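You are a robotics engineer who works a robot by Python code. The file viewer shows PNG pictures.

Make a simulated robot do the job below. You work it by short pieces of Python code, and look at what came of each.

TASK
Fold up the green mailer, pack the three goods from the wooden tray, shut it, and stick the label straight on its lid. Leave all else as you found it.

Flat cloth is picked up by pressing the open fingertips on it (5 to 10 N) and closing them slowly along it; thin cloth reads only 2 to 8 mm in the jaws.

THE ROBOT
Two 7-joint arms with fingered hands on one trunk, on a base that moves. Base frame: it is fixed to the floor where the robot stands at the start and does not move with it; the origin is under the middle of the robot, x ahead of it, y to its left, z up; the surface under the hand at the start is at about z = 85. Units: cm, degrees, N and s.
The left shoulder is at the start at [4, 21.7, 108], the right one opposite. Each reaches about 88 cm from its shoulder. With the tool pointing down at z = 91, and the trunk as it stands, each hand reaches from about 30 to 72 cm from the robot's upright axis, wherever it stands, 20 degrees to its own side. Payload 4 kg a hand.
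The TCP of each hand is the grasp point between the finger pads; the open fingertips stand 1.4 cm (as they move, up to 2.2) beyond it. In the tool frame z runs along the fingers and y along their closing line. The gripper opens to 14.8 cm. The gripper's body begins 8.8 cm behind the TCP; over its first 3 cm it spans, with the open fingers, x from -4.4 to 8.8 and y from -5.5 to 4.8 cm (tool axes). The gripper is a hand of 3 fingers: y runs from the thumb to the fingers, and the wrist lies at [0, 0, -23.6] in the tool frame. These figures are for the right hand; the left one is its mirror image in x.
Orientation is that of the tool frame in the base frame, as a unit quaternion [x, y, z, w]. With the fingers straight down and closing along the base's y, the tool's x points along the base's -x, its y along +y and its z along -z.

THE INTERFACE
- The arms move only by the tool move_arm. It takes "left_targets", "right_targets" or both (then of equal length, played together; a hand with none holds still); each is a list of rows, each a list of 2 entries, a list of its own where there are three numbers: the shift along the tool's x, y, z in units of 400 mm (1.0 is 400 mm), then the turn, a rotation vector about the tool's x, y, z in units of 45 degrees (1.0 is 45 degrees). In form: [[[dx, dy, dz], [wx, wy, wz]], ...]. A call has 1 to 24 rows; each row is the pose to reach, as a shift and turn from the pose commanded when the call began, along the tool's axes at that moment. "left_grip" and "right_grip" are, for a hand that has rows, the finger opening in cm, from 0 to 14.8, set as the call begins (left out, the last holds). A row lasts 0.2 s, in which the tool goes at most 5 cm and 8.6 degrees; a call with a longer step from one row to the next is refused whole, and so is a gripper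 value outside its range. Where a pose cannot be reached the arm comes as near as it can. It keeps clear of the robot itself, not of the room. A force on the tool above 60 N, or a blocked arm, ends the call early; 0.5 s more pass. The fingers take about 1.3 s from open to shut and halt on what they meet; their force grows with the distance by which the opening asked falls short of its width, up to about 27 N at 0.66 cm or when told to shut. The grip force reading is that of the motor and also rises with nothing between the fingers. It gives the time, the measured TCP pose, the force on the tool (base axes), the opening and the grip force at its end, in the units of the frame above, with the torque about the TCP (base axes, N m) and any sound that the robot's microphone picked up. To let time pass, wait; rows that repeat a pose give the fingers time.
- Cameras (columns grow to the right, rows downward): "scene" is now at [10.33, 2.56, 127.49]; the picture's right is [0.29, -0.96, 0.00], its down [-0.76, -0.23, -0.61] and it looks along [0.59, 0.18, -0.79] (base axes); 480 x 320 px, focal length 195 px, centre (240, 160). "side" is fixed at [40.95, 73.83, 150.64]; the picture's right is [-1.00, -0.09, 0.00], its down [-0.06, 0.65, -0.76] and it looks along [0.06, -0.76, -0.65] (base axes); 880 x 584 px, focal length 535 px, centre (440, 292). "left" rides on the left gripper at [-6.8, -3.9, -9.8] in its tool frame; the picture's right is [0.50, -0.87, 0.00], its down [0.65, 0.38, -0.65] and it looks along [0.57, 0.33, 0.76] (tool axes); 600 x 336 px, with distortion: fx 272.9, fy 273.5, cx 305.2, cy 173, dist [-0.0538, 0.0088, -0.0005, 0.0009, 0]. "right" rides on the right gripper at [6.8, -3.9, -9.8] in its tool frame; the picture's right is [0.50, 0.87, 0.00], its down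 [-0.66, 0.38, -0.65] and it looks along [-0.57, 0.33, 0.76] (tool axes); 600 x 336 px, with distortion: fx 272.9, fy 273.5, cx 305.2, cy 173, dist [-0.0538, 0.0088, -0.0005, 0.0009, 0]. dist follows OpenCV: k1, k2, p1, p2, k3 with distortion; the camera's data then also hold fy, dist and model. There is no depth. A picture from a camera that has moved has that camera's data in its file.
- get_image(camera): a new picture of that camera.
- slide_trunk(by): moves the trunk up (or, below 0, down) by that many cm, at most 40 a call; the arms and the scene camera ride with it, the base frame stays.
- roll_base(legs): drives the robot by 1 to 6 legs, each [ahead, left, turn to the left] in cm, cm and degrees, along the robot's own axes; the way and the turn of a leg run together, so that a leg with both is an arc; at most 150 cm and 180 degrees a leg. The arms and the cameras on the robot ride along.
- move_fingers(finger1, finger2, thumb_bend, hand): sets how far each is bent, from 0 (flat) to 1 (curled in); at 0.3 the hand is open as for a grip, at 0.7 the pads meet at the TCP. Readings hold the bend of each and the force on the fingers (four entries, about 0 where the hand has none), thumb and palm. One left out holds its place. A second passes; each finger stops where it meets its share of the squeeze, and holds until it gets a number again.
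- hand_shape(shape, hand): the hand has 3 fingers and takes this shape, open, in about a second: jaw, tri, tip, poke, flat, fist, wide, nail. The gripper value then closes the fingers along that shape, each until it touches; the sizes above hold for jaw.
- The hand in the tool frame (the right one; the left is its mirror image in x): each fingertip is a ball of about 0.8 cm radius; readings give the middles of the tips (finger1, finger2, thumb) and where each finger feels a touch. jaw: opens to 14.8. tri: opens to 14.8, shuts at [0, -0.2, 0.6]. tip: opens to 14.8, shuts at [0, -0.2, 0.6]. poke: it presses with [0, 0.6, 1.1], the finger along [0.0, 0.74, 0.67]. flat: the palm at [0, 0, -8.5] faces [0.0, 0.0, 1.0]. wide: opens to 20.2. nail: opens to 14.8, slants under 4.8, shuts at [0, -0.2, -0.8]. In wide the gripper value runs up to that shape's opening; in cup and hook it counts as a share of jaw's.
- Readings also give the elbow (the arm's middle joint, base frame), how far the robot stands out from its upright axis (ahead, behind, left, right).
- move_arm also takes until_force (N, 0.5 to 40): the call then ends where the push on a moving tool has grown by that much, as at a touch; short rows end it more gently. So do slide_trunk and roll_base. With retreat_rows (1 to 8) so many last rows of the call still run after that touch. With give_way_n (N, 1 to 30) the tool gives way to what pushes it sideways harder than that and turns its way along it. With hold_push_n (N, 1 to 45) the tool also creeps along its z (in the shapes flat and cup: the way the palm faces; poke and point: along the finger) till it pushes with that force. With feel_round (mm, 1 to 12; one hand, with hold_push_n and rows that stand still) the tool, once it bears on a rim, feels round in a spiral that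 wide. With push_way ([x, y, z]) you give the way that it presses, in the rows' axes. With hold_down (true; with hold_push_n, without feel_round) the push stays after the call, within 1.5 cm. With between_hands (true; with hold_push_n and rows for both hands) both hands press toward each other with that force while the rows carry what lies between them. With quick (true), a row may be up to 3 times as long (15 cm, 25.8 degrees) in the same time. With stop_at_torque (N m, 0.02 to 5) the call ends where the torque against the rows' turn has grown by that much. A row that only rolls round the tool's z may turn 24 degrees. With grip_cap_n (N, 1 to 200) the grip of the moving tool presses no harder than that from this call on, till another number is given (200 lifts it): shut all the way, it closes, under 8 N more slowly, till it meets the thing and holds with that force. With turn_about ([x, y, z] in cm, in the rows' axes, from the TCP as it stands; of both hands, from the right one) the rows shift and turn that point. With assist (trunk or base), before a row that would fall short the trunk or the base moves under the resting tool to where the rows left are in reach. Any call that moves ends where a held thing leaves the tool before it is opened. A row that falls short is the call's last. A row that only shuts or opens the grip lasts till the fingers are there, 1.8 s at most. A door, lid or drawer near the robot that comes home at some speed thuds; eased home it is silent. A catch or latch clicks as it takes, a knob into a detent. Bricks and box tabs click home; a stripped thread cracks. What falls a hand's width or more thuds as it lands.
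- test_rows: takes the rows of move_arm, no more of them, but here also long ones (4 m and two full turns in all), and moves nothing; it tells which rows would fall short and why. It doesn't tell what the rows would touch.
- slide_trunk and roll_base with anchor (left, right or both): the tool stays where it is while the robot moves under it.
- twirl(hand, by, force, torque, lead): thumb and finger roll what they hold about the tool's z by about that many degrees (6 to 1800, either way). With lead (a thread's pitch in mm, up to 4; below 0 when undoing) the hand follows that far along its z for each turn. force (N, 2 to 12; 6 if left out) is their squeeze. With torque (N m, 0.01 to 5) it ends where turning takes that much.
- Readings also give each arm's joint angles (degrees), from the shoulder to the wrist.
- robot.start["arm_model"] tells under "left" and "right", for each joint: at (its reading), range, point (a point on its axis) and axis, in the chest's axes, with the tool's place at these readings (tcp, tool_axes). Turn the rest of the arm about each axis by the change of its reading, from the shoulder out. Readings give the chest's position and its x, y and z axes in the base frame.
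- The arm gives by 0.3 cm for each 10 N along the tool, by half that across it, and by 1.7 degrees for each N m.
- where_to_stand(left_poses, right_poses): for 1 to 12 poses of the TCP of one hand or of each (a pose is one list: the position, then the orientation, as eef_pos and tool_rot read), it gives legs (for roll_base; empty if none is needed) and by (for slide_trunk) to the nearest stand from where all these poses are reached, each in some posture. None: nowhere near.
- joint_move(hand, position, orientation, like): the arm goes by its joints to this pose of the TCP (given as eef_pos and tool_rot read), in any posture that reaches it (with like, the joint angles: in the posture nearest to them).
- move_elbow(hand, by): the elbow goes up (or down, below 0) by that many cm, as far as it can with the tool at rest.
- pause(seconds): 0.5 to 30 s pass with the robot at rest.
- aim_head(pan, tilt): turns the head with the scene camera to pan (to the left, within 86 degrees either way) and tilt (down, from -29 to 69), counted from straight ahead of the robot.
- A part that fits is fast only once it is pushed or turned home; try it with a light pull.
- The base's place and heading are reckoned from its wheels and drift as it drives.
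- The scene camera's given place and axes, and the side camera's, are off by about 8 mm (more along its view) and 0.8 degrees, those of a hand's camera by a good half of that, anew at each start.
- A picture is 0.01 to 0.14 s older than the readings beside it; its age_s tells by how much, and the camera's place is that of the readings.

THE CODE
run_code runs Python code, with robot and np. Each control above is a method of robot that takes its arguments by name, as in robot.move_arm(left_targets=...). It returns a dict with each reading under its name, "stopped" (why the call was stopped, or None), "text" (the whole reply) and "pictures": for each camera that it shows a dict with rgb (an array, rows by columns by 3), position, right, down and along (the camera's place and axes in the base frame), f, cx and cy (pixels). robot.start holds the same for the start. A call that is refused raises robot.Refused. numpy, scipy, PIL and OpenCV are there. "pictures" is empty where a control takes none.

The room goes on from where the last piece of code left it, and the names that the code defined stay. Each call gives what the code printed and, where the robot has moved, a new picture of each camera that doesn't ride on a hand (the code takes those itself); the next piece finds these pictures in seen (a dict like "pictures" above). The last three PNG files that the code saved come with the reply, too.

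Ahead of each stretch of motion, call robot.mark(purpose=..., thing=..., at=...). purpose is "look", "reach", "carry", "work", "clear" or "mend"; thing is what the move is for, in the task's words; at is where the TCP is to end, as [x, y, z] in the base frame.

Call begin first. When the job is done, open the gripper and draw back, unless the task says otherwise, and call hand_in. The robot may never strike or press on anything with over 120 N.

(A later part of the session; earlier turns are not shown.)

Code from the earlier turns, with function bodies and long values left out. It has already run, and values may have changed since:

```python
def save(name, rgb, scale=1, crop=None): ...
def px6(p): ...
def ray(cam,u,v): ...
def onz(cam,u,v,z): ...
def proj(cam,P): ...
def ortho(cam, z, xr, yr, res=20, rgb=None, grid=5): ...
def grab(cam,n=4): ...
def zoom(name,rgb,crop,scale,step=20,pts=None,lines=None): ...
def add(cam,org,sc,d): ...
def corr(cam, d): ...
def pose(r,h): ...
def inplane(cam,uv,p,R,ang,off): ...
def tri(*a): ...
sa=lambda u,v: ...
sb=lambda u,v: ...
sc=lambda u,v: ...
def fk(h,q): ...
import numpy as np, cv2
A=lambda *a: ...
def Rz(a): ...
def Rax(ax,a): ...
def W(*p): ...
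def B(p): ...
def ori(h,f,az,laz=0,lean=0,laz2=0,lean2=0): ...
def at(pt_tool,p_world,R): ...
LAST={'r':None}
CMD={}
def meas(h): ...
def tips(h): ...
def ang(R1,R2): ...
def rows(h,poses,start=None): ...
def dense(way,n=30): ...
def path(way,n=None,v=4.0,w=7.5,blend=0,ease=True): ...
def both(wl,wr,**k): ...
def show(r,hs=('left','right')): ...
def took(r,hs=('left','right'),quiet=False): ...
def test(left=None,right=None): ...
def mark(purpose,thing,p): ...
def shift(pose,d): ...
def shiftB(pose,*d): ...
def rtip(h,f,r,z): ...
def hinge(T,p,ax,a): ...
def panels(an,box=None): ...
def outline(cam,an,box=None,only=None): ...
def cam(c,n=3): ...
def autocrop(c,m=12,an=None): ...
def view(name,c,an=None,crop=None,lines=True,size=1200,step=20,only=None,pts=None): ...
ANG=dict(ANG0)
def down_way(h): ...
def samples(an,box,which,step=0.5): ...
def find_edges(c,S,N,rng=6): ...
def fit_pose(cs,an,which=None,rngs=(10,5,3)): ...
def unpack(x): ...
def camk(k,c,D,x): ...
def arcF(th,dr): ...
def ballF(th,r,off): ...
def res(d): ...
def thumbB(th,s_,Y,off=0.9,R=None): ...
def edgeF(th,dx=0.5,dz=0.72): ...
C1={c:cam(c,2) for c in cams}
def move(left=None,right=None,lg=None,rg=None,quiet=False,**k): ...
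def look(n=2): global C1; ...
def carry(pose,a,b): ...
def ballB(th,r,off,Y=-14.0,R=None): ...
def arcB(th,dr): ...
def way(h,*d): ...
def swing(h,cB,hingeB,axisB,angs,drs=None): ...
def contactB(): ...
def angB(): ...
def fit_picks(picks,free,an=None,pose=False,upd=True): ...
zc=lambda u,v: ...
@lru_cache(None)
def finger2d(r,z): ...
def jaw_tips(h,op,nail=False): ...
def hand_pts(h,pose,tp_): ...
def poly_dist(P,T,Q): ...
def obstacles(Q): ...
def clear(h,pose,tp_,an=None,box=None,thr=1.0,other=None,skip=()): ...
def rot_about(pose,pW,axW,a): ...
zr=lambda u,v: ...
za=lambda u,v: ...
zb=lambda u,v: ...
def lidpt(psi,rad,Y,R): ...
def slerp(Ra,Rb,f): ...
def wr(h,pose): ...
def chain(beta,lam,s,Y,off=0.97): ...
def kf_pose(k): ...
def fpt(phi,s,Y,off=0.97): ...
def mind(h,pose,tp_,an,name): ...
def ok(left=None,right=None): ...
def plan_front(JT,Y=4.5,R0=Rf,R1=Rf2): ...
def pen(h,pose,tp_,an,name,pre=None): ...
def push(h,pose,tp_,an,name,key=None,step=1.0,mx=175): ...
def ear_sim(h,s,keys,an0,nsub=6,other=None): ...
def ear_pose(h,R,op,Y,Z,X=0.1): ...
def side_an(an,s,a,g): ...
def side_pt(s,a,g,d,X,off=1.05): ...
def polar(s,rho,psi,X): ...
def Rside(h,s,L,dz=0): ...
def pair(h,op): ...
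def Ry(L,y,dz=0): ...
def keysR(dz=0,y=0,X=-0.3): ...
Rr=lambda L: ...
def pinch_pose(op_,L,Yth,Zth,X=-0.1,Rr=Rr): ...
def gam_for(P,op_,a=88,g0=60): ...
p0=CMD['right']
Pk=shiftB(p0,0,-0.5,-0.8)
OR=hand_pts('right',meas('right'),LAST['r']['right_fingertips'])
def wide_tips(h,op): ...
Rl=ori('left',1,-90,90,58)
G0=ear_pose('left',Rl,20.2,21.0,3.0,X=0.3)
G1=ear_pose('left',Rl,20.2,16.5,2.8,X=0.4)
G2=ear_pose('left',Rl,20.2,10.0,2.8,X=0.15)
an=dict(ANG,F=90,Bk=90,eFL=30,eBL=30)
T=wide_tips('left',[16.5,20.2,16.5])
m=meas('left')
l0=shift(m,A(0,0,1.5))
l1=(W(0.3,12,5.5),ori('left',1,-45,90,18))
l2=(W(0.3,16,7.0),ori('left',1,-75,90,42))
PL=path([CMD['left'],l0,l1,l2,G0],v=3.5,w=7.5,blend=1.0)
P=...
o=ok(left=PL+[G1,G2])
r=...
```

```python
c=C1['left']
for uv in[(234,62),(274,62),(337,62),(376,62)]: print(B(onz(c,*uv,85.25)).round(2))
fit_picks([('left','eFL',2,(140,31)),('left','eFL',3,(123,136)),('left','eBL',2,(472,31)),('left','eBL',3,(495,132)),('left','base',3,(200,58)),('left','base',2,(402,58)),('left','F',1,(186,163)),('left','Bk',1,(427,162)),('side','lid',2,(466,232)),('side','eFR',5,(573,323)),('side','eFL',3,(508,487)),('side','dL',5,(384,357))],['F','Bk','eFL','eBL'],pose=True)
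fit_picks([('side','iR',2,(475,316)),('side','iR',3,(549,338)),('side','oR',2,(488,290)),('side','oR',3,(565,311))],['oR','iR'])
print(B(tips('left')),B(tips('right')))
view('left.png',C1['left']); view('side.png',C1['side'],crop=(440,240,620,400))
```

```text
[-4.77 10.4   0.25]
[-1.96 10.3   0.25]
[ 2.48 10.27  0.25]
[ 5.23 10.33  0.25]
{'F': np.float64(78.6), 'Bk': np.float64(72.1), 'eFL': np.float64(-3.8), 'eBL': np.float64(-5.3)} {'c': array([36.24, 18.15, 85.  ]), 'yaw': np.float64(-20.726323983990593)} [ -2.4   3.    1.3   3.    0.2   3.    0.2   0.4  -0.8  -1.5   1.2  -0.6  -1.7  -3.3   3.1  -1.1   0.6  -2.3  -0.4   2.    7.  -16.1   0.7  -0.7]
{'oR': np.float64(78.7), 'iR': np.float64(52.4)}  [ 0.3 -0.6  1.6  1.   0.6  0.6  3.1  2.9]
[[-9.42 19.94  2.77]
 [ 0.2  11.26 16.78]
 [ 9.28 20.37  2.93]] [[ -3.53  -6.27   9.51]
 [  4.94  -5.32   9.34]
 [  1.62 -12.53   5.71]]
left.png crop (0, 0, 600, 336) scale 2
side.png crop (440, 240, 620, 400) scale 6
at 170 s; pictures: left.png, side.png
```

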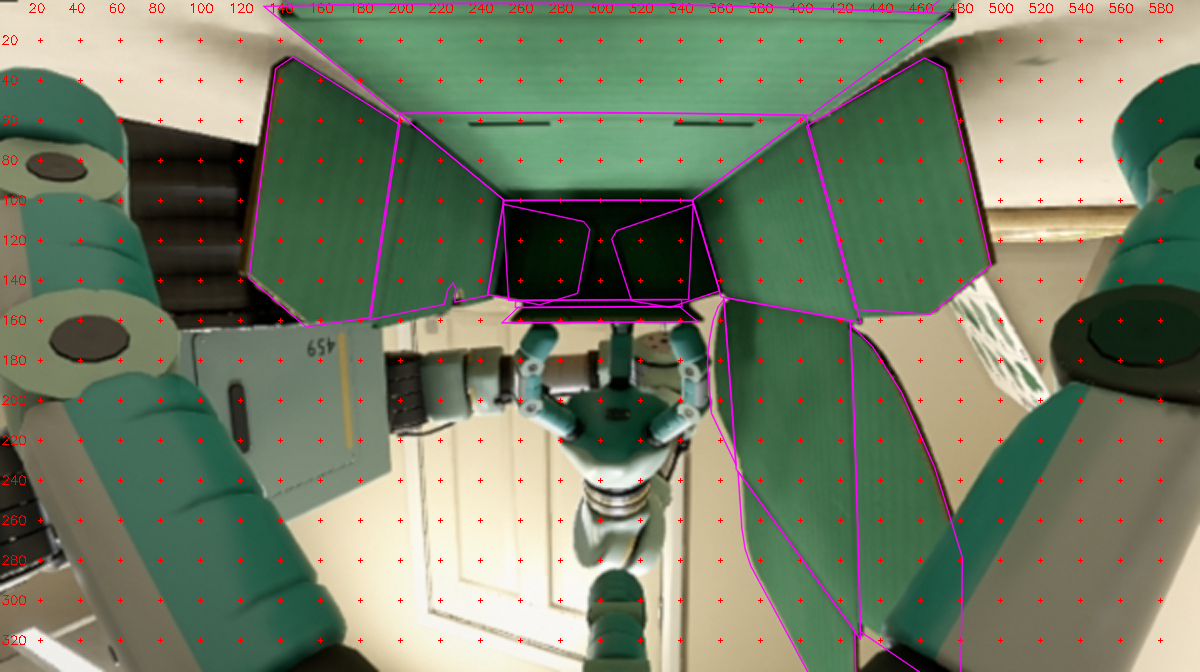

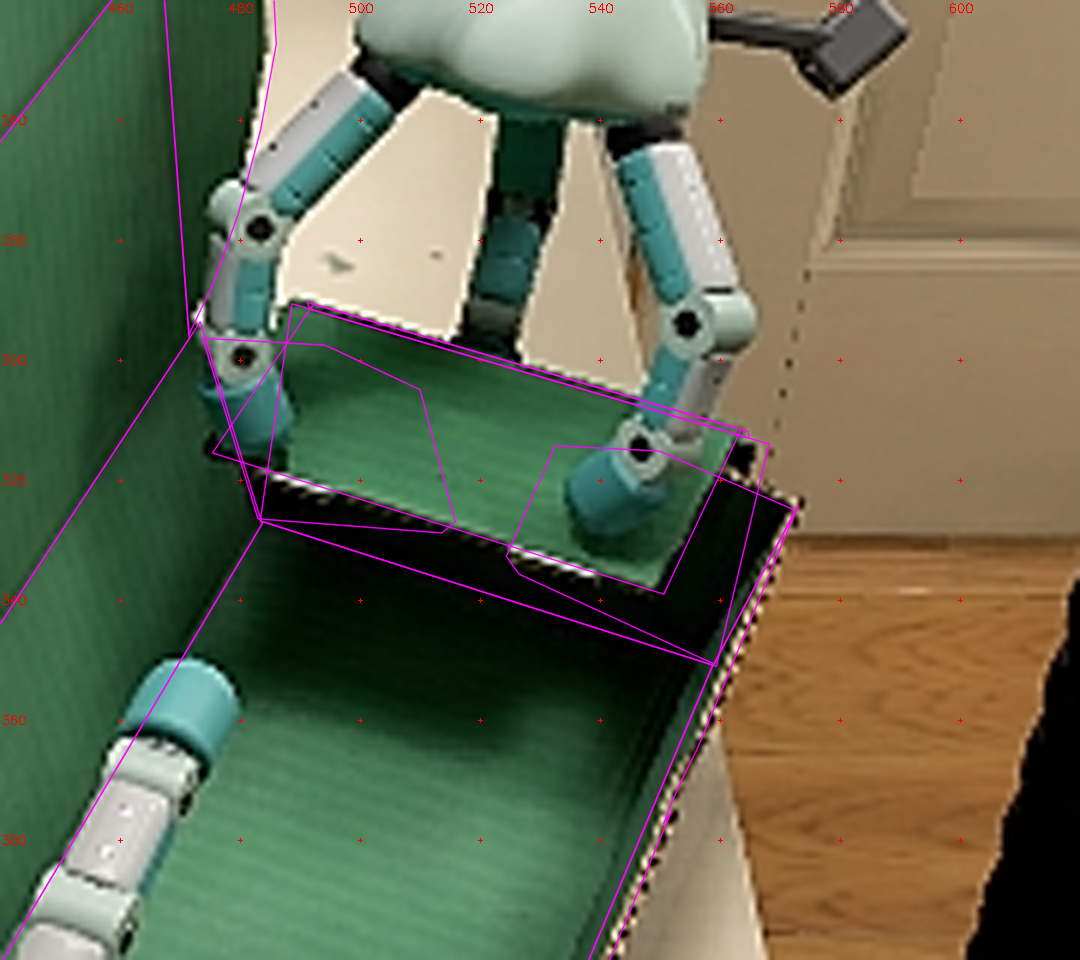

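```python
fit_picks([('left','eFL',2,(140,31)),('left','eFL',3,(123,136)),('left','eBL',2,(472,31)),('left','eBL',3,(495,132)),('left','base',3,(202,59)),('left','base',2,(401,59)),('left','F',1,(186,163)),('left','Bk',1,(427,162)),('side','lid',2,(466,232)),('side','eFR',5,(573,323)),('side','dL',5,(384,357)),('left','base',0,(256,100)),('left','base',1,(349,100))],['F','Bk','eFL','eBL'],pose=True)
Rl=ori('left',1,-90,90,58)
G1=ear_pose('left',Rl,20.2,16.5,2.8,X=0.35); G2=ear_pose('left',Rl,20.2,9.3,2.7,X=0.15)
CMD['left']=meas('left'); mark('work','green mailer',G2[0])
r=move(left=path([CMD['left'],G1],n=3)+path([G1,G2],n=9),until_force=7); show(r,('right',))
look(2); view('left.png',C1['left'],an=dict(ANG,eFL=55,eBL=55)); view('side.png',C1['side'],crop=(380,240,620,500),an=dict(ANG,eFL=55,eBL=55))
```

```text
{'F': np.float64(76.8), 'Bk': np.float64(72.8), 'eFL': np.float64(-4.5), 'eBL': np.float64(-7.5)} {'c': array([36.35, 17.78, 85.  ]), 'yaw': np.float64(-19.604315647057565)} [-1.   5.9  0.4  1.5  0.6  3.1 -0.4 -0.5 -0.1 -0.7  1.6 -0.8 -1.6 -4.5  1.4 -0.9 -0.2 -3.1 -1.2 -0.   3.2 -0.8 -0.5  0.4 -0.4  0.2]
t 171.4 stopped: stopped in row 3 (right hand): the held thing left the tool; the commanded pose is now the measured one
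  left tcpB [ 0.11 14.45  6.84] F_B [ 0.38  0.13 -0.3 ] open 19.94 gf 0.1 ff [0.1, 0.0, 0.0, 0.0, 0.1, 0.0] q [74.1, 47.3, -61.8, 69.8, -89.0, 119.7, -1.9]
     tipsB [[-9.41, 18.44, 2.86], [0.06, 9.54, 16.72], [9.49, 18.47, 3.08]]
  + right_touch : [[4.51, 2.32, 1.11], None, None]
  + left joints allow a turn about the tool's z of : [170.0, -170.0]
  + stopped in row 3 (right hand) : the held thing left the tool; the commanded pose is now the measured one
   left err [-0.04  9.06  0.16] 0.8 elbow [20.66, 55.65, 100.33]
t 171.4 stopped: stopped in row 3 (right hand): the held thing left the tool; the commanded pose is now the measured one
  right tcpB [ 0.57 -7.95  8.53] F_B [0.88 0.21 1.3 ] open 7.48 gf 0.5 ff [0.7, 0.0, 0.1, 0.1, 0.3, 0.0] q [84.0, 26.0, -65.3, 118.5, -125.9, 103.6, 161.9]
     tipsB [[-3.88, -5.92, 9.52], [5.3, -4.6, 9.7], [1.06, -12.31, 5.57]]
  + right_touch : [[4.51, 2.32, 1.11], None, None]
  + left joints allow a turn about the tool's z of : [170.0, -170.0]
  + stopped in row 3 (right hand) : the held thing left the tool; the commanded pose is now the measured one
left.png crop (0, 0, 600, 336) scale 2
side.png crop (380, 240, 620, 500) scale 4
at 171 s; pictures: scene, side, left.png, side.png
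```

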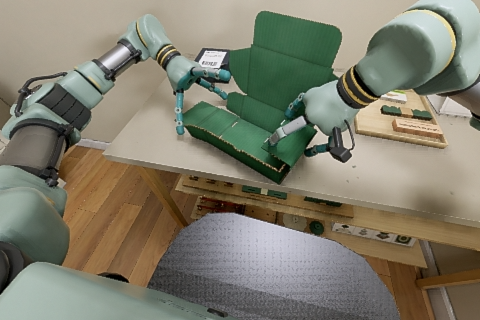

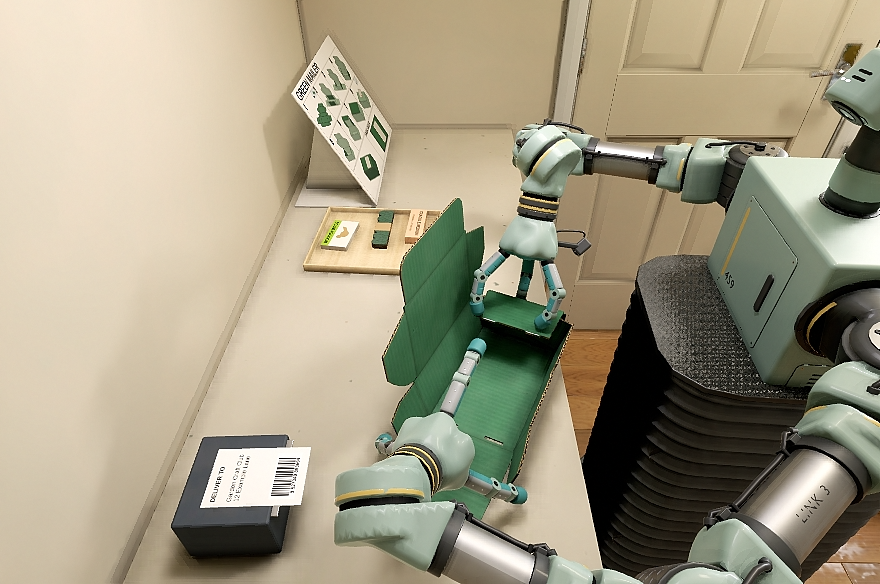

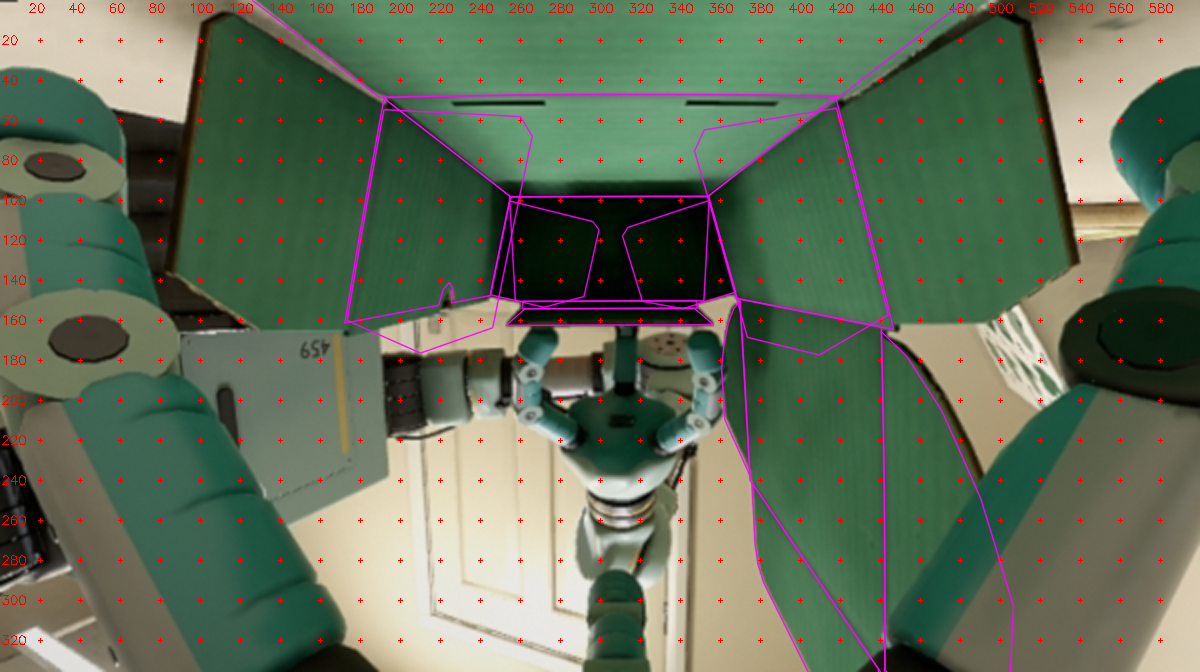

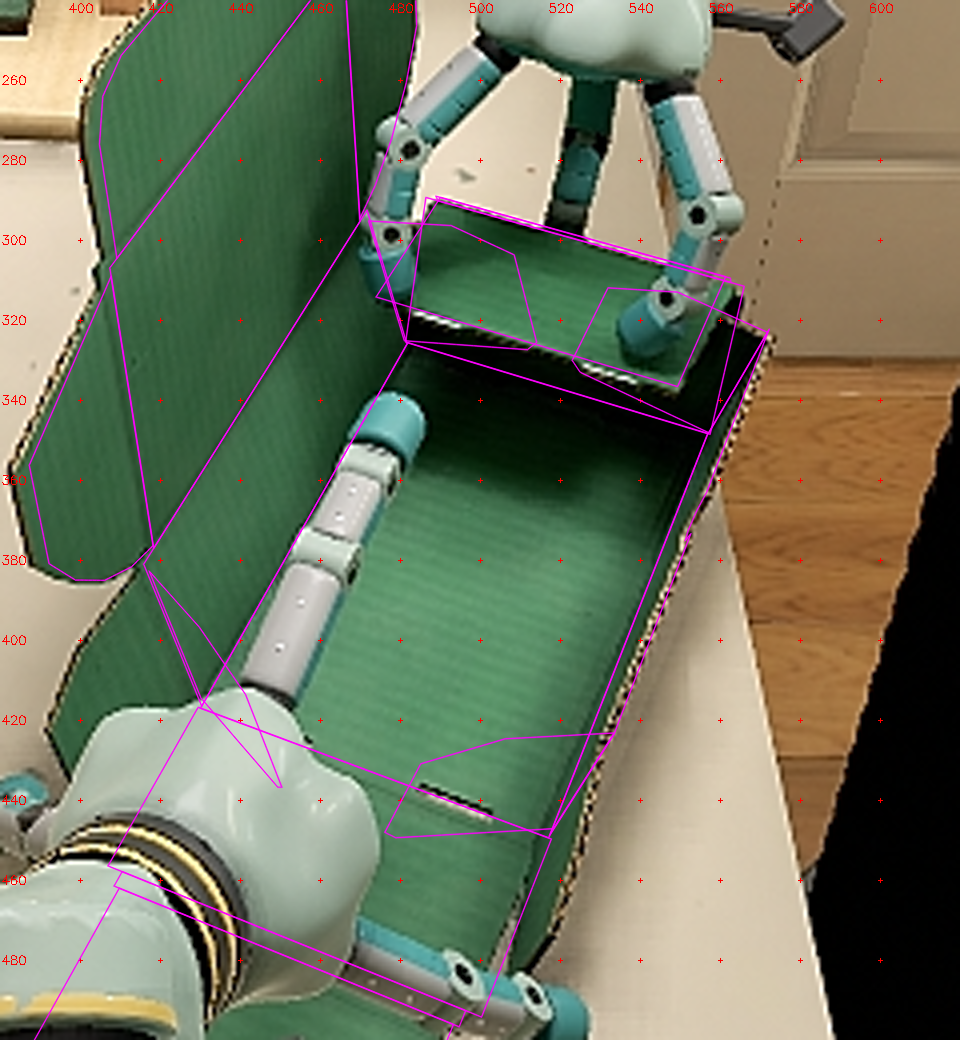

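```python
h='right'; s=-1; CMD['right']=meas('right')
Rr=lambda L: Ry(L,2,3)
Pk=pinch_pose(10.4,28,-12.3,5.3,X=-0.15,Rr=Rr); print(B(Pk[0]),[B(Pk[0]+Pk[1]@t).round(1) for t in wide_tips('right',10.4)])
PL=path([CMD['left'],G1],n=2)+path([G1,G2],n=10); PR=path([CMD['right'],Pk],n=2); PR+=[Pk]*10
r=move(left=PL,right=PR,rg=10.4,until_force=7)
look(2); view('left.png',C1['left'],an=dict(ANG,eFL=55,eBL=55)); view('side.png',C1['side'],crop=(380,240,620,500),an=dict(ANG,eFL=55,eBL=55))
```

```text
[ 0.11 -7.31  8.64] [array([-5.3, -4.8,  9.4]), array([ 5. , -4. ,  9.6]), array([  0.6, -12.3,   5.3])]
t 174.2 stopped: stopped in row 7 (left hand): the force on the tool changed by as much as was asked; the commanded pose now lies on the row's line, as far along as the tool got
  left tcpB [ 0.22 10.18  6.66] F_B [-0.95  2.95  0.2 ] open 20.14 gf 0.2 ff [2.5, 0.0, 0.0, 0.0, 0.6, 0.0] q [71.3, 46.1, -58.8, 77.6, -87.0, 113.2, 7.9]
     tipsB [[-9.2, 14.09, 2.83], [0.24, 5.29, 16.56], [9.65, 14.31, 2.69]]
  right tcpB [-0.04 -7.56  8.75] F_B [ 1.58 -4.43 -0.1 ] open 10.33 gf 4.1 ff [0.6, 0.7, 0.1, 0.0, 4.9, 0.0] q [84.7, 24.9, -65.5, 118.3, -126.2, 104.5, 163.4]
     tipsB [[-5.57, -4.94, 9.41], [4.3, -4.57, 9.56], [0.56, -12.89, 5.37]]
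  + left_touch : [[-8.24, 4.91, -2.19], None, [0.27, -9.1, -3.33]]
  + right_touch : [[5.43, 2.8, 1.31], [-4.87, 2.54, 1.52], [0.0, -5.85, 0.87]]
  + left joints allow a turn about the tool's z of : [180.0, -160.0]
  + right joints allow a turn about the tool's z of : [40.0, -350.0]
  + stopped in row 7 (left hand) : the force on the tool changed by as much as was asked; the commanded pose now lies on the row's line, as far along as the tool got
   left err [ 0.07  4.79 -0.02] 1.0 elbow [20.84, 55.29, 98.92]
   right err [-0.15 -0.26  0.11] 0.9 elbow [28.84, -25.42, 104.16]
left.png crop (0, 0, 600, 336) scale 2
side.png crop (380, 240, 620, 500) scale 4
at 174 s; pictures: scene, side, left.png, side.png
```

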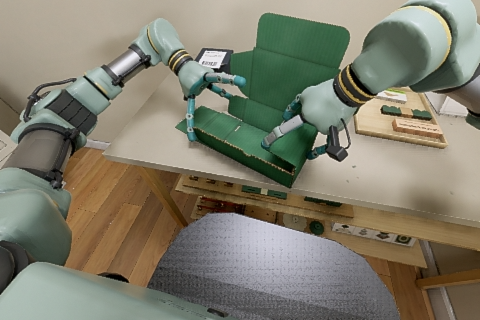

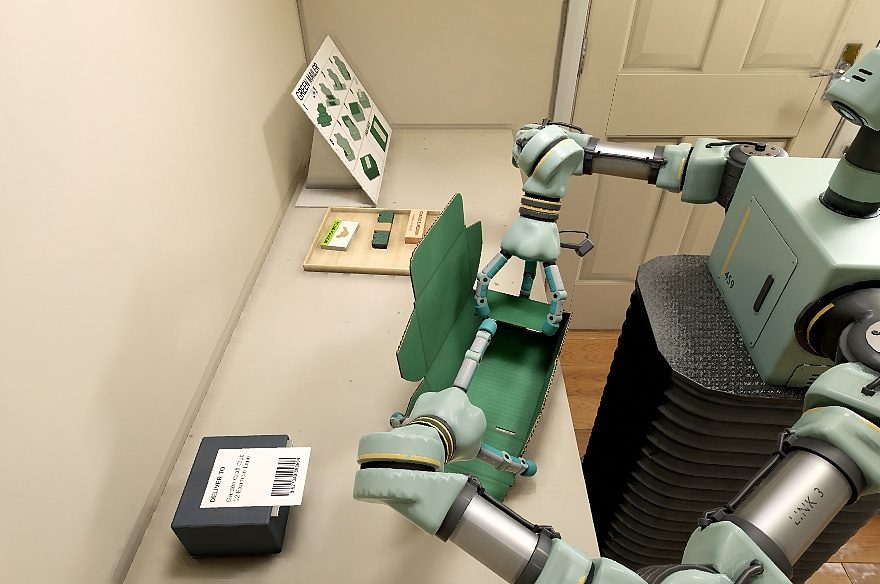

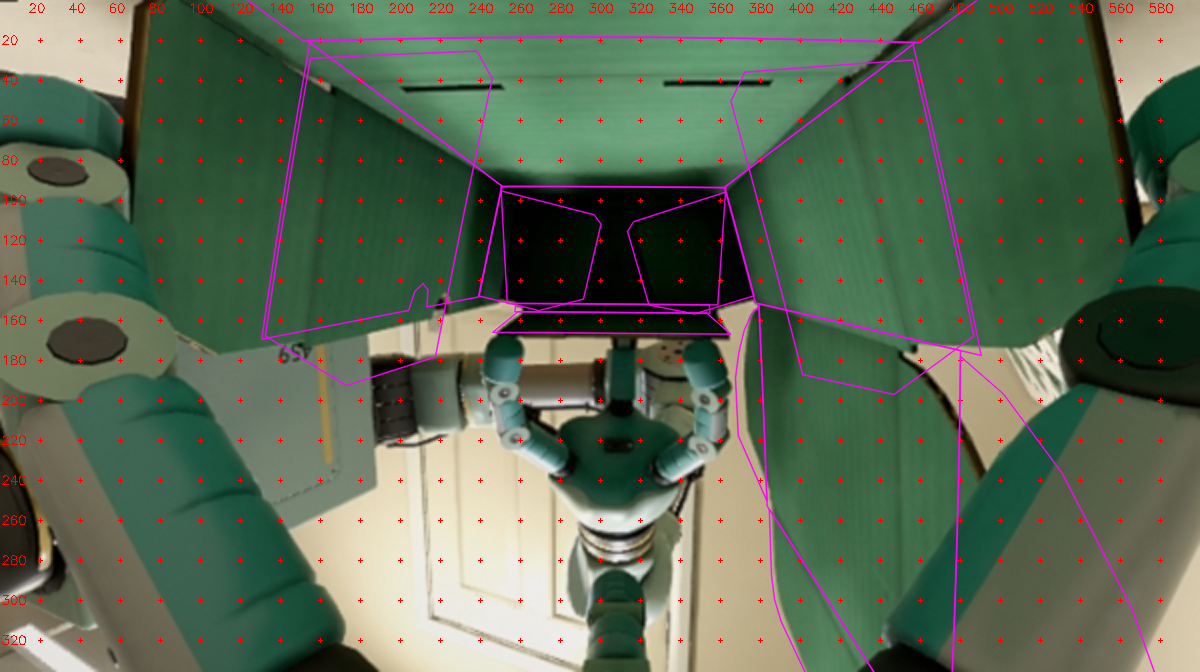

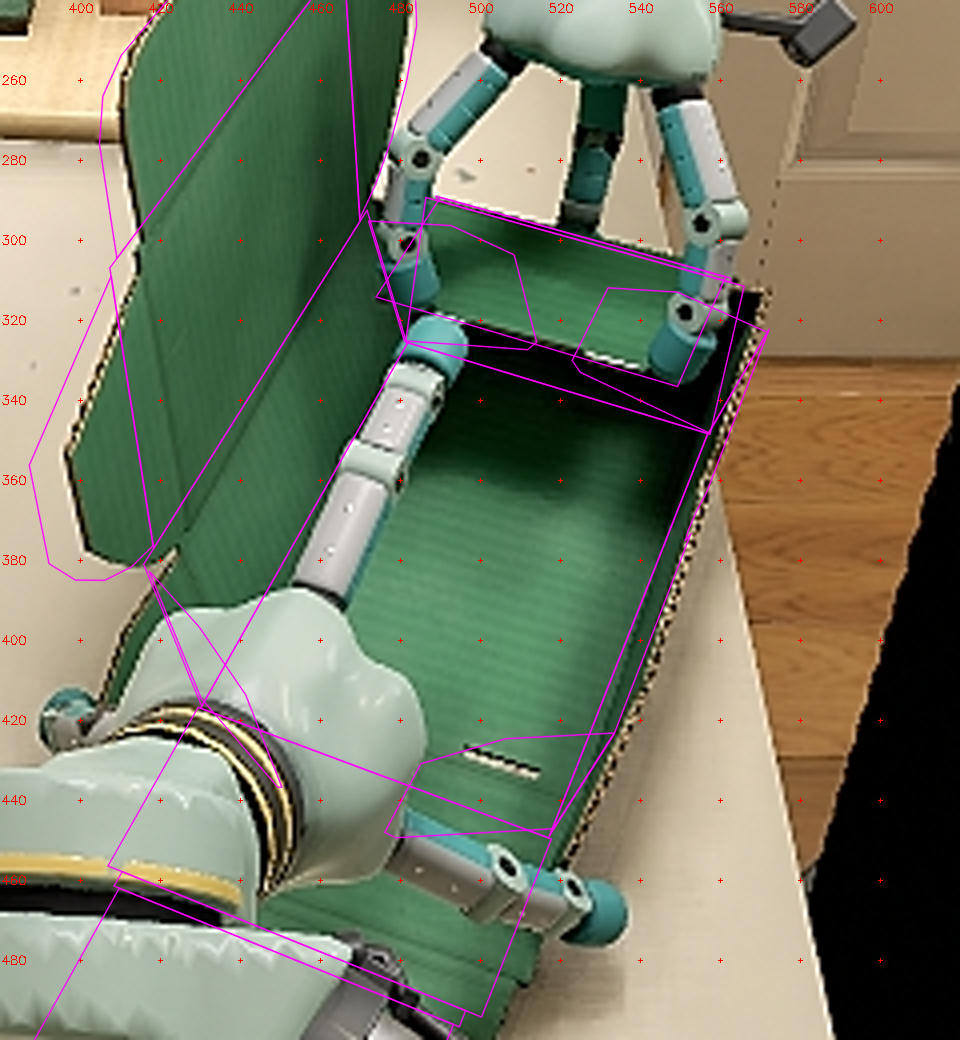

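```python
CMD['left']=meas('left'); p0=CMD['left']; Pb=shiftB(p0,-0.1,1.5,-0.7)
mark('mend','green mailer',Pb[0]); r=move(left=path([p0,Pb],n=3)); show(r,('right',))
look(2); view('left.png',C1['left'],lines=False); view('side.png',C1['side'],crop=(380,200,620,520),lines=False)
```

```text
t 176.6 stopped: None
  left tcpB [ 0.19 11.47  5.96] F_B [-0.36  0.72  0.3 ] open 20.17 gf 0.1 ff [1.4, 0.0, 0.0, 0.0, 0.0, 0.0] q [71.1, 46.5, -59.5, 75.3, -87.1, 114.3, 4.7]
     tipsB [[-9.33, 15.42, 2.02], [0.17, 6.67, 15.9], [9.59, 15.47, 2.02]]
  + left_touch : [[-8.03, 4.84, -2.43], None, None]
  + right_touch : [[5.49, 2.83, 1.35], None, [0.05, -5.31, 0.96]]
  + left joints allow a turn about the tool's z of : [170.0, -170.0]
   left err [ 0.06 -0.21  0.  ] 0.7 elbow [20.51, 55.55, 98.76]
t 176.6 stopped: None
  right tcpB [-0.07 -7.48  8.77] F_B [ 0.11 -0.6   0.1 ] open 10.25 gf 0.5 ff [0.4, 0.1, 0.1, 0.1, 1.2, 0.1] q [84.4, 24.9, -65.3, 118.4, -126.3, 104.2, 163.6]
     tipsB [[-5.79, -4.82, 9.57], [4.42, -4.32, 9.67], [0.44, -12.48, 5.56]]
  + left_touch : [[-8.03, 4.84, -2.43], None, None]
  + right_touch : [[5.49, 2.83, 1.35], None, [0.05, -5.31, 0.96]]
  + left joints allow a turn about the tool's z of : [170.0, -170.0]
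left.png crop (0, 0, 600, 336) scale 2
side.png crop (380, 200, 620, 520) scale 3
at 177 s; pictures: scene, side, left.png, side.png
```

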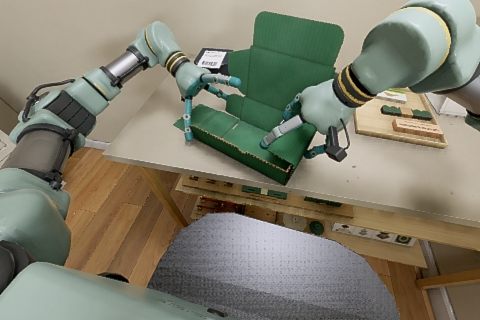

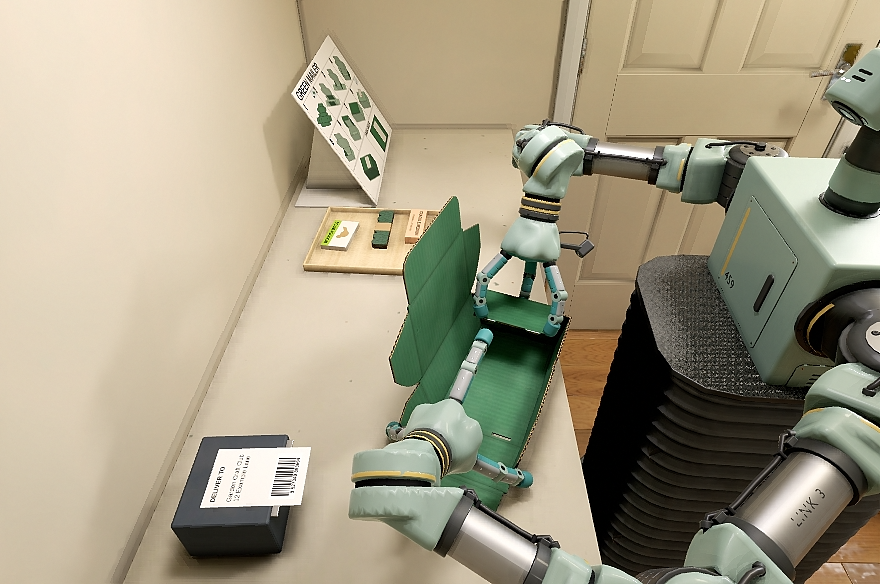

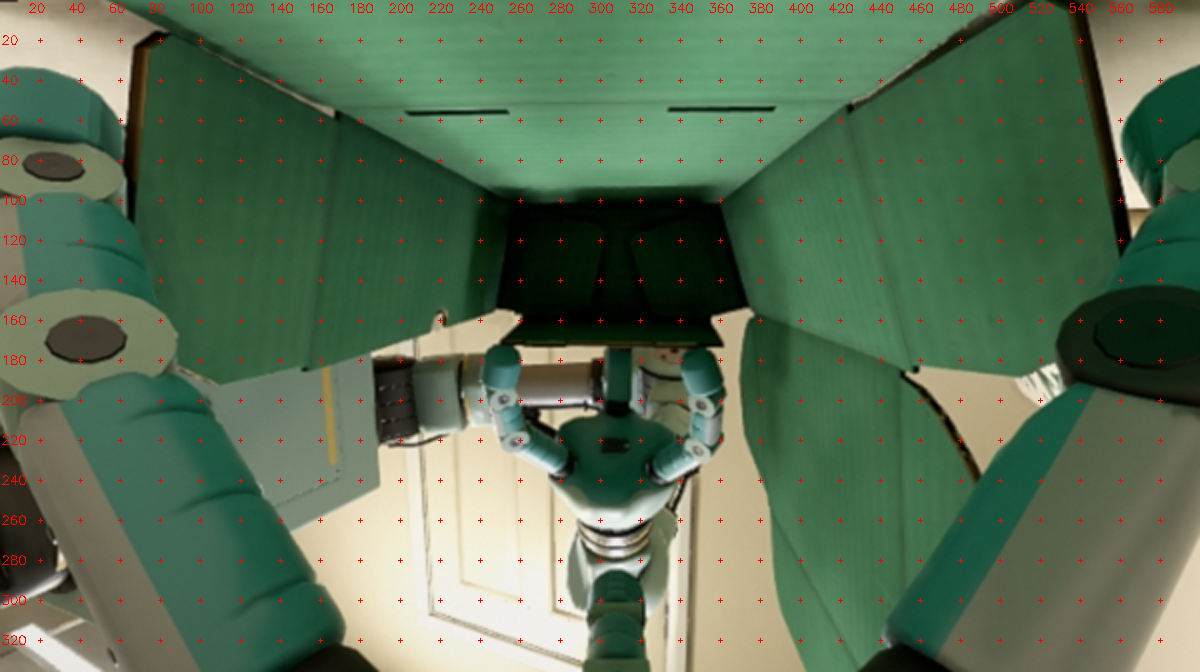

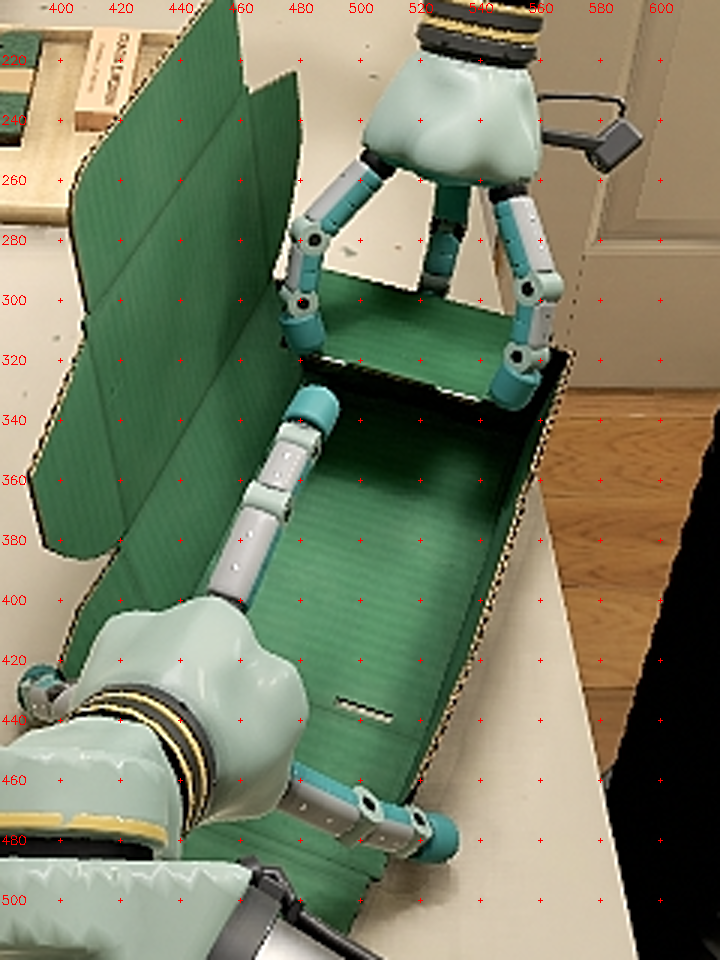

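```python
print(LAST['r']['left_bend'])
mark('work','green mailer',Pb[0])
r=took(robot.move_fingers(finger1=0.42,thumb_bend=0.42,hand='left')); print(r['left_fingertips'],r['left_bend'])
look(2); view('left.png',C1['left'],lines=False); view('side.png',C1['side'],crop=(380,200,620,520),lines=False)
```

```text
[0.05, 0.04, 0.0]
t 178.2 stopped: None
  left tcpB [ 0.19 11.49  5.93] F_B [-0.58  1.92 -0.5 ] open 15.3 gf 0.8 ff [1.6, 0.0, 0.1, 0.0, 0.0, 0.0] q [71.0, 46.6, -59.5, 75.3, -87.1, 114.2, 4.8]
     tipsB [[-7.51, 13.66, 2.01], [0.18, 6.69, 15.87], [9.19, 14.88, 1.87]]
  right tcpB [-0.04 -7.51  8.77] F_B [ 0.7  -1.66  0.2 ] open 10.35 gf 0.6 ff [0.4, 0.1, 0.0, 0.0, 1.9, 0.0] q [84.5, 24.9, -65.4, 118.3, -126.3, 104.3, 163.6]
     tipsB [[-5.76, -4.85, 9.56], [4.51, -4.4, 9.62], [0.49, -12.71, 5.5]]
  + left_mean force : [0.69, 2.26, 0.52]
  + left_touch : [[-6.65, 3.76, -1.9], None, None]
  + right_mean force : [-0.73, -2.08, 0.03]
  + right_touch : [[5.55, 3.02, 1.35], None, [-0.02, -5.5, 0.95]]
[[-7.75, 4.4, 0.26], [9.47, 5.54, -1.22], [0.0, -10.41, -0.74]] [0.24, 0.04, 0.07]
left.png crop (0, 0, 600, 336) scale 2
side.png crop (380, 200, 620, 520) scale 3
at 179 s; pictures: scene, side, left.png, side.png
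```

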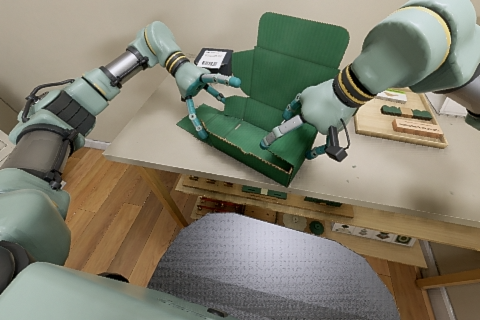

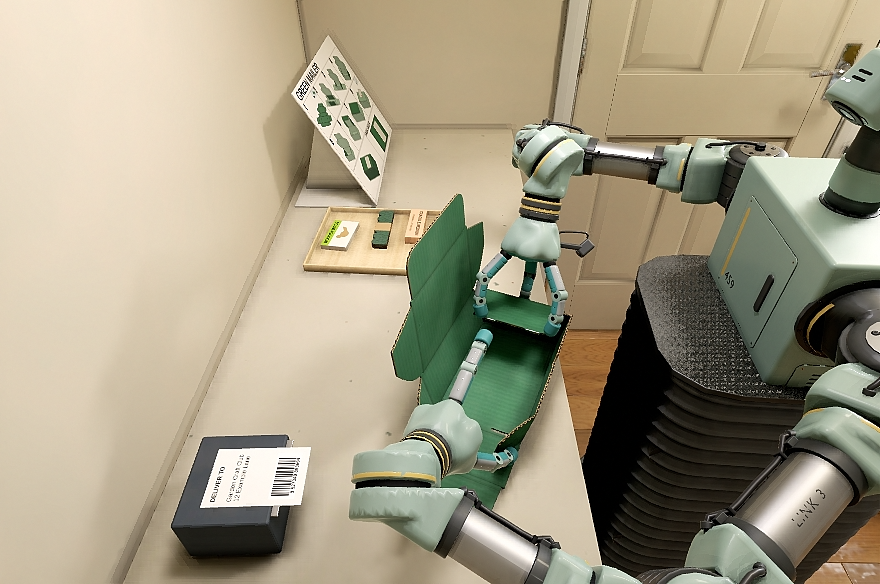

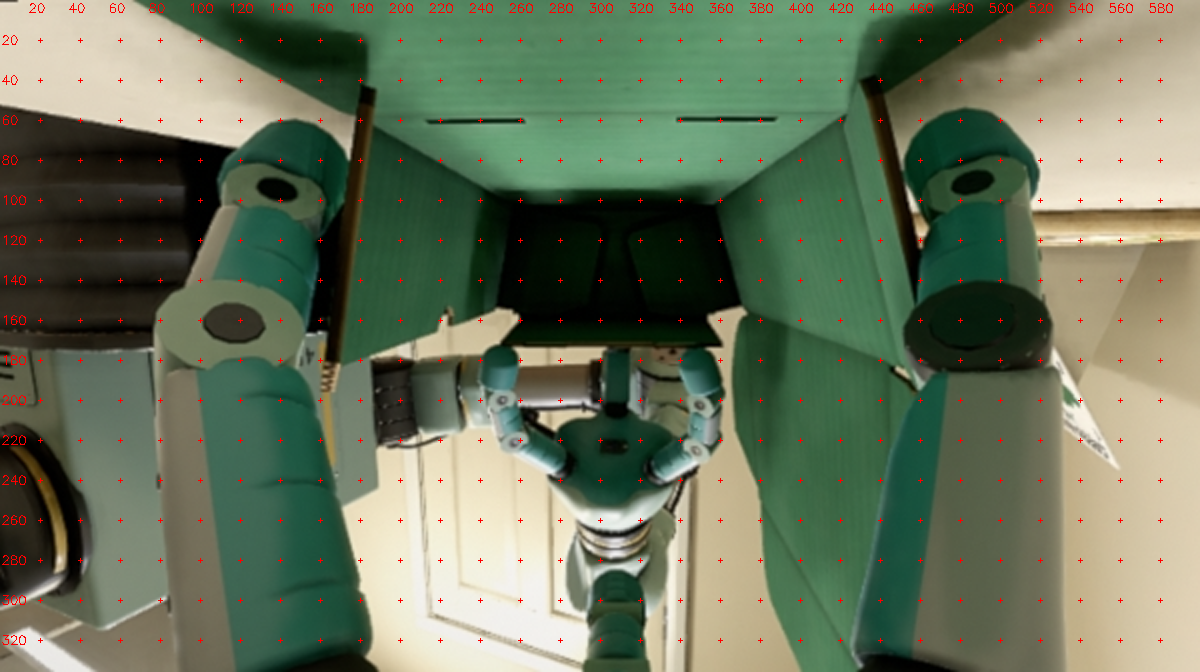

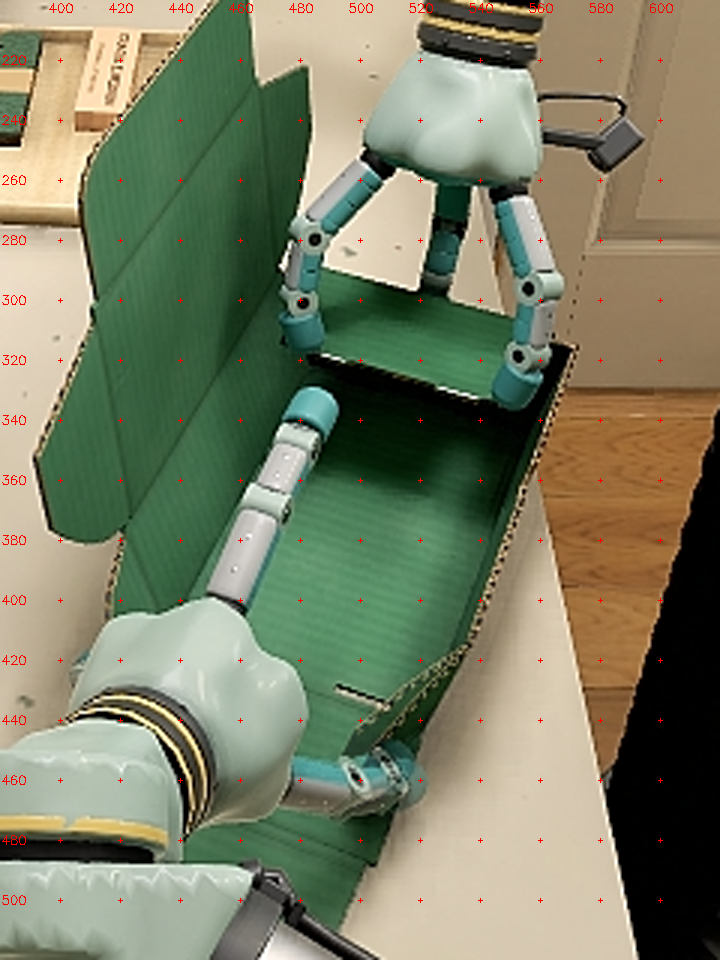

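```python
r=took(robot.move_fingers(finger1=0.54,thumb_bend=0.54,hand='left')); print(r['left_fingertips'],r['left_bend'])
for i in range(3):
    if min(r['left_bend'][0],r['left_bend'][2])>0.5: break
    r=took(robot.pause(seconds=0.6),quiet=True); print(r['t'],r['left_bend'],r['left_finger forces'])
show(r)
look(1); view('left.png',C1['left'],lines=False); view('side.png',C1['side'],crop=(380,200,620,520),lines=False)
```

```text
t 180.7 stopped: None
  left tcpB [ 0.19 11.49  5.94] F_B [-1.32  1.02 -0.6 ] open 13.2 gf 0.3 ff [1.2, 0.0, 0.1, 0.0, 0.2, 0.0] q [71.1, 46.5, -59.5, 75.3, -87.1, 114.2, 4.8]
     tipsB [[-6.14, 12.83, 2.31], [0.17, 6.69, 15.88], [8.59, 14.29, 1.95]]
  right tcpB [-0.07 -7.48  8.77] F_B [ 0.99 -0.71 -0.5 ] open 10.35 gf 0.9 ff [0.5, 0.2, 0.1, 0.1, 1.6, 0.1] q [84.5, 24.8, -65.3, 118.4, -126.3, 104.3, 163.6]
     tipsB [[-5.79, -4.82, 9.57], [4.48, -4.37, 9.63], [0.45, -12.67, 5.49]]
  + left_mean force : [0.34, 1.83, -0.13]
  + left_touch : [[-5.87, 3.2, 0.9], None, None]
  + right_mean force : [-0.08, -1.89, -0.08]
  + right_touch : [[5.52, 2.85, 1.25], None, [-0.08, -5.51, 0.89]]
[[-6.46, 3.57, 0.81], [9.47, 5.54, -1.22], [0.01, -9.71, -0.28]] [0.34, 0.04, 0.15]
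181.3 [0.34, 0.04, 0.13] [1.3, 0.0, 0.0, 0.0, 0.3, 0.0]
181.9 [0.34, 0.04, 0.13] [1.2, 0.1, 0.0, 0.1, 0.1, 0.0]
182.5 [0.34, 0.04, 0.13] [1.2, 0.0, 0.0, 0.1, 0.1, 0.0]
t 182.5 stopped: None
  left tcpB [ 0.19 11.5   5.93] F_B [-0.33  2.11 -0.5 ] open 13.31 gf 0.8 ff [1.2, 0.0, 0.0, 0.1, 0.1, 0.0] q [71.0, 46.6, -59.5, 75.3, -87.1, 114.2, 4.8]
     tipsB [[-6.15, 12.85, 2.31], [0.18, 6.69, 15.87], [8.6, 14.27, 1.95]]
  right tcpB [-0.07 -7.49  8.77] F_B [ 0.49 -0.78  0.3 ] open 10.36 gf 0.2 ff [0.4, 0.1, 0.1, 0.0, 1.5, 0.0] q [84.5, 24.9, -65.3, 118.4, -126.3, 104.3, 163.7]
     tipsB [[-5.79, -4.83, 9.57], [4.48, -4.38, 9.63], [0.46, -12.68, 5.49]]
  + left_mean force : [-0.27, 1.25, -0.59]
  + left_touch : [[-5.89, 3.2, 0.92], None, None]
  + right_mean force : [0.13, -1.52, 0.23]
  + right_touch : [[5.45, 2.91, 1.31], None, [-0.11, -5.51, 0.84]]
left.png crop (0, 0, 600, 336) scale 2
side.png crop (380, 200, 620, 520) scale 3
at 183 s; pictures: scene, side, left.png, side.png
```

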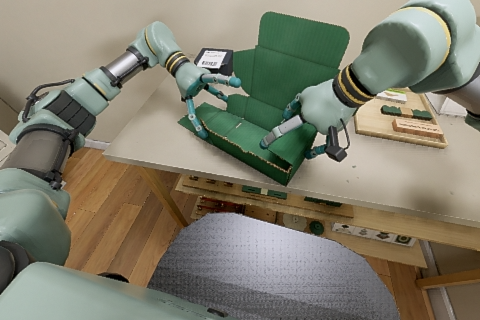

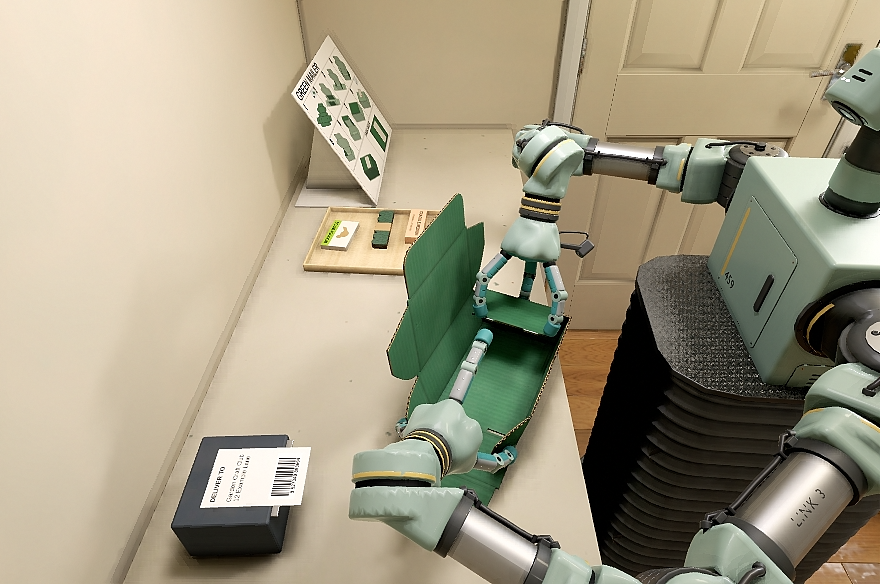

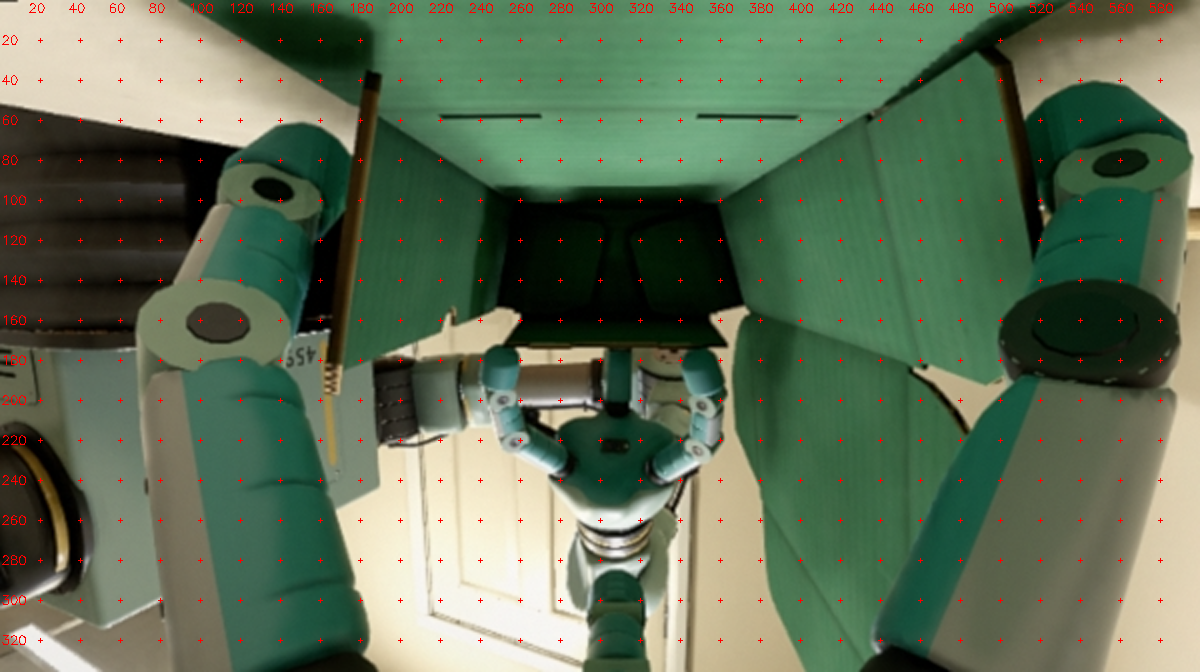

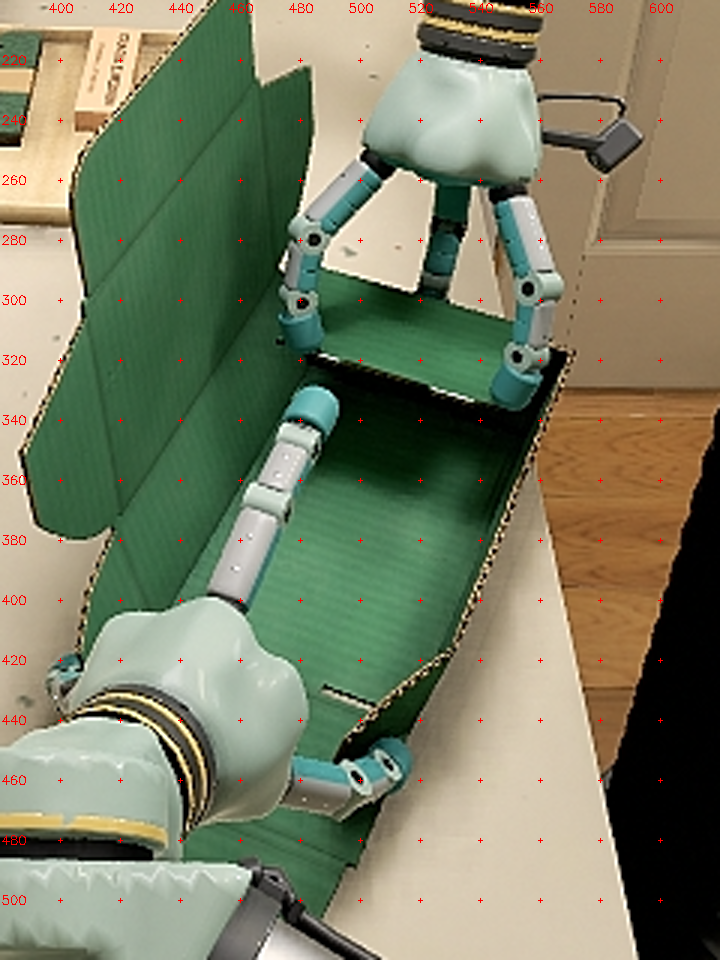

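```python
r=took(robot.move_fingers(thumb_bend=0.52,hand='left'),('left',)); print(r['left_fingertips'],r['left_bend'],r['text'][:300])
```

```text
t 183.6 stopped: None
  left tcpB [ 0.19 11.51  5.93] F_B [-0.64  1.79 -0.6 ] open 9.9 gf 1.1 ff [1.8, 0.1, 0.0, 0.0, 1.5, 0.0] q [71.0, 46.6, -59.4, 75.4, -87.1, 114.0, 5.0]
     tipsB [[-5.89, 12.87, 2.66], [0.2, 6.71, 15.87], [5.41, 12.08, 2.64]]
  + left_mean force : [0.61, 1.8, -0.12]
  + left_touch : [[-5.63, 3.09, 0.92], None, [0.09, -5.55, 1.71]]
  + right_mean force : [-0.24, -1.83, -0.04]
  + right_touch : [[5.48, 2.85, 1.34], None, [-0.06, -5.52, 0.95]]
[[-6.09, 3.49, 0.61], [9.47, 5.54, -1.22], [-0.03, -6.07, 1.25]] [0.36, 0.04, 0.3] t: 183.6
left_eef_pos: [40.4, 28.56, 90.93]
left_tool_rot: [0.673, -0.559, 0.164, 0.455]
left_ft_force: [0.0, 1.9, -0.6]
left_mean force: [0.61, 1.8, -0.12]
left_moment: [0.06, -0.03, 0.0]
left_opening: 9.9
left_gripper_force: 1.1
left_shape: fingers
left_bend: [0.36, 0.04, 0.3]
left_finger forces:
at 184 s; pictures: scene, side
```

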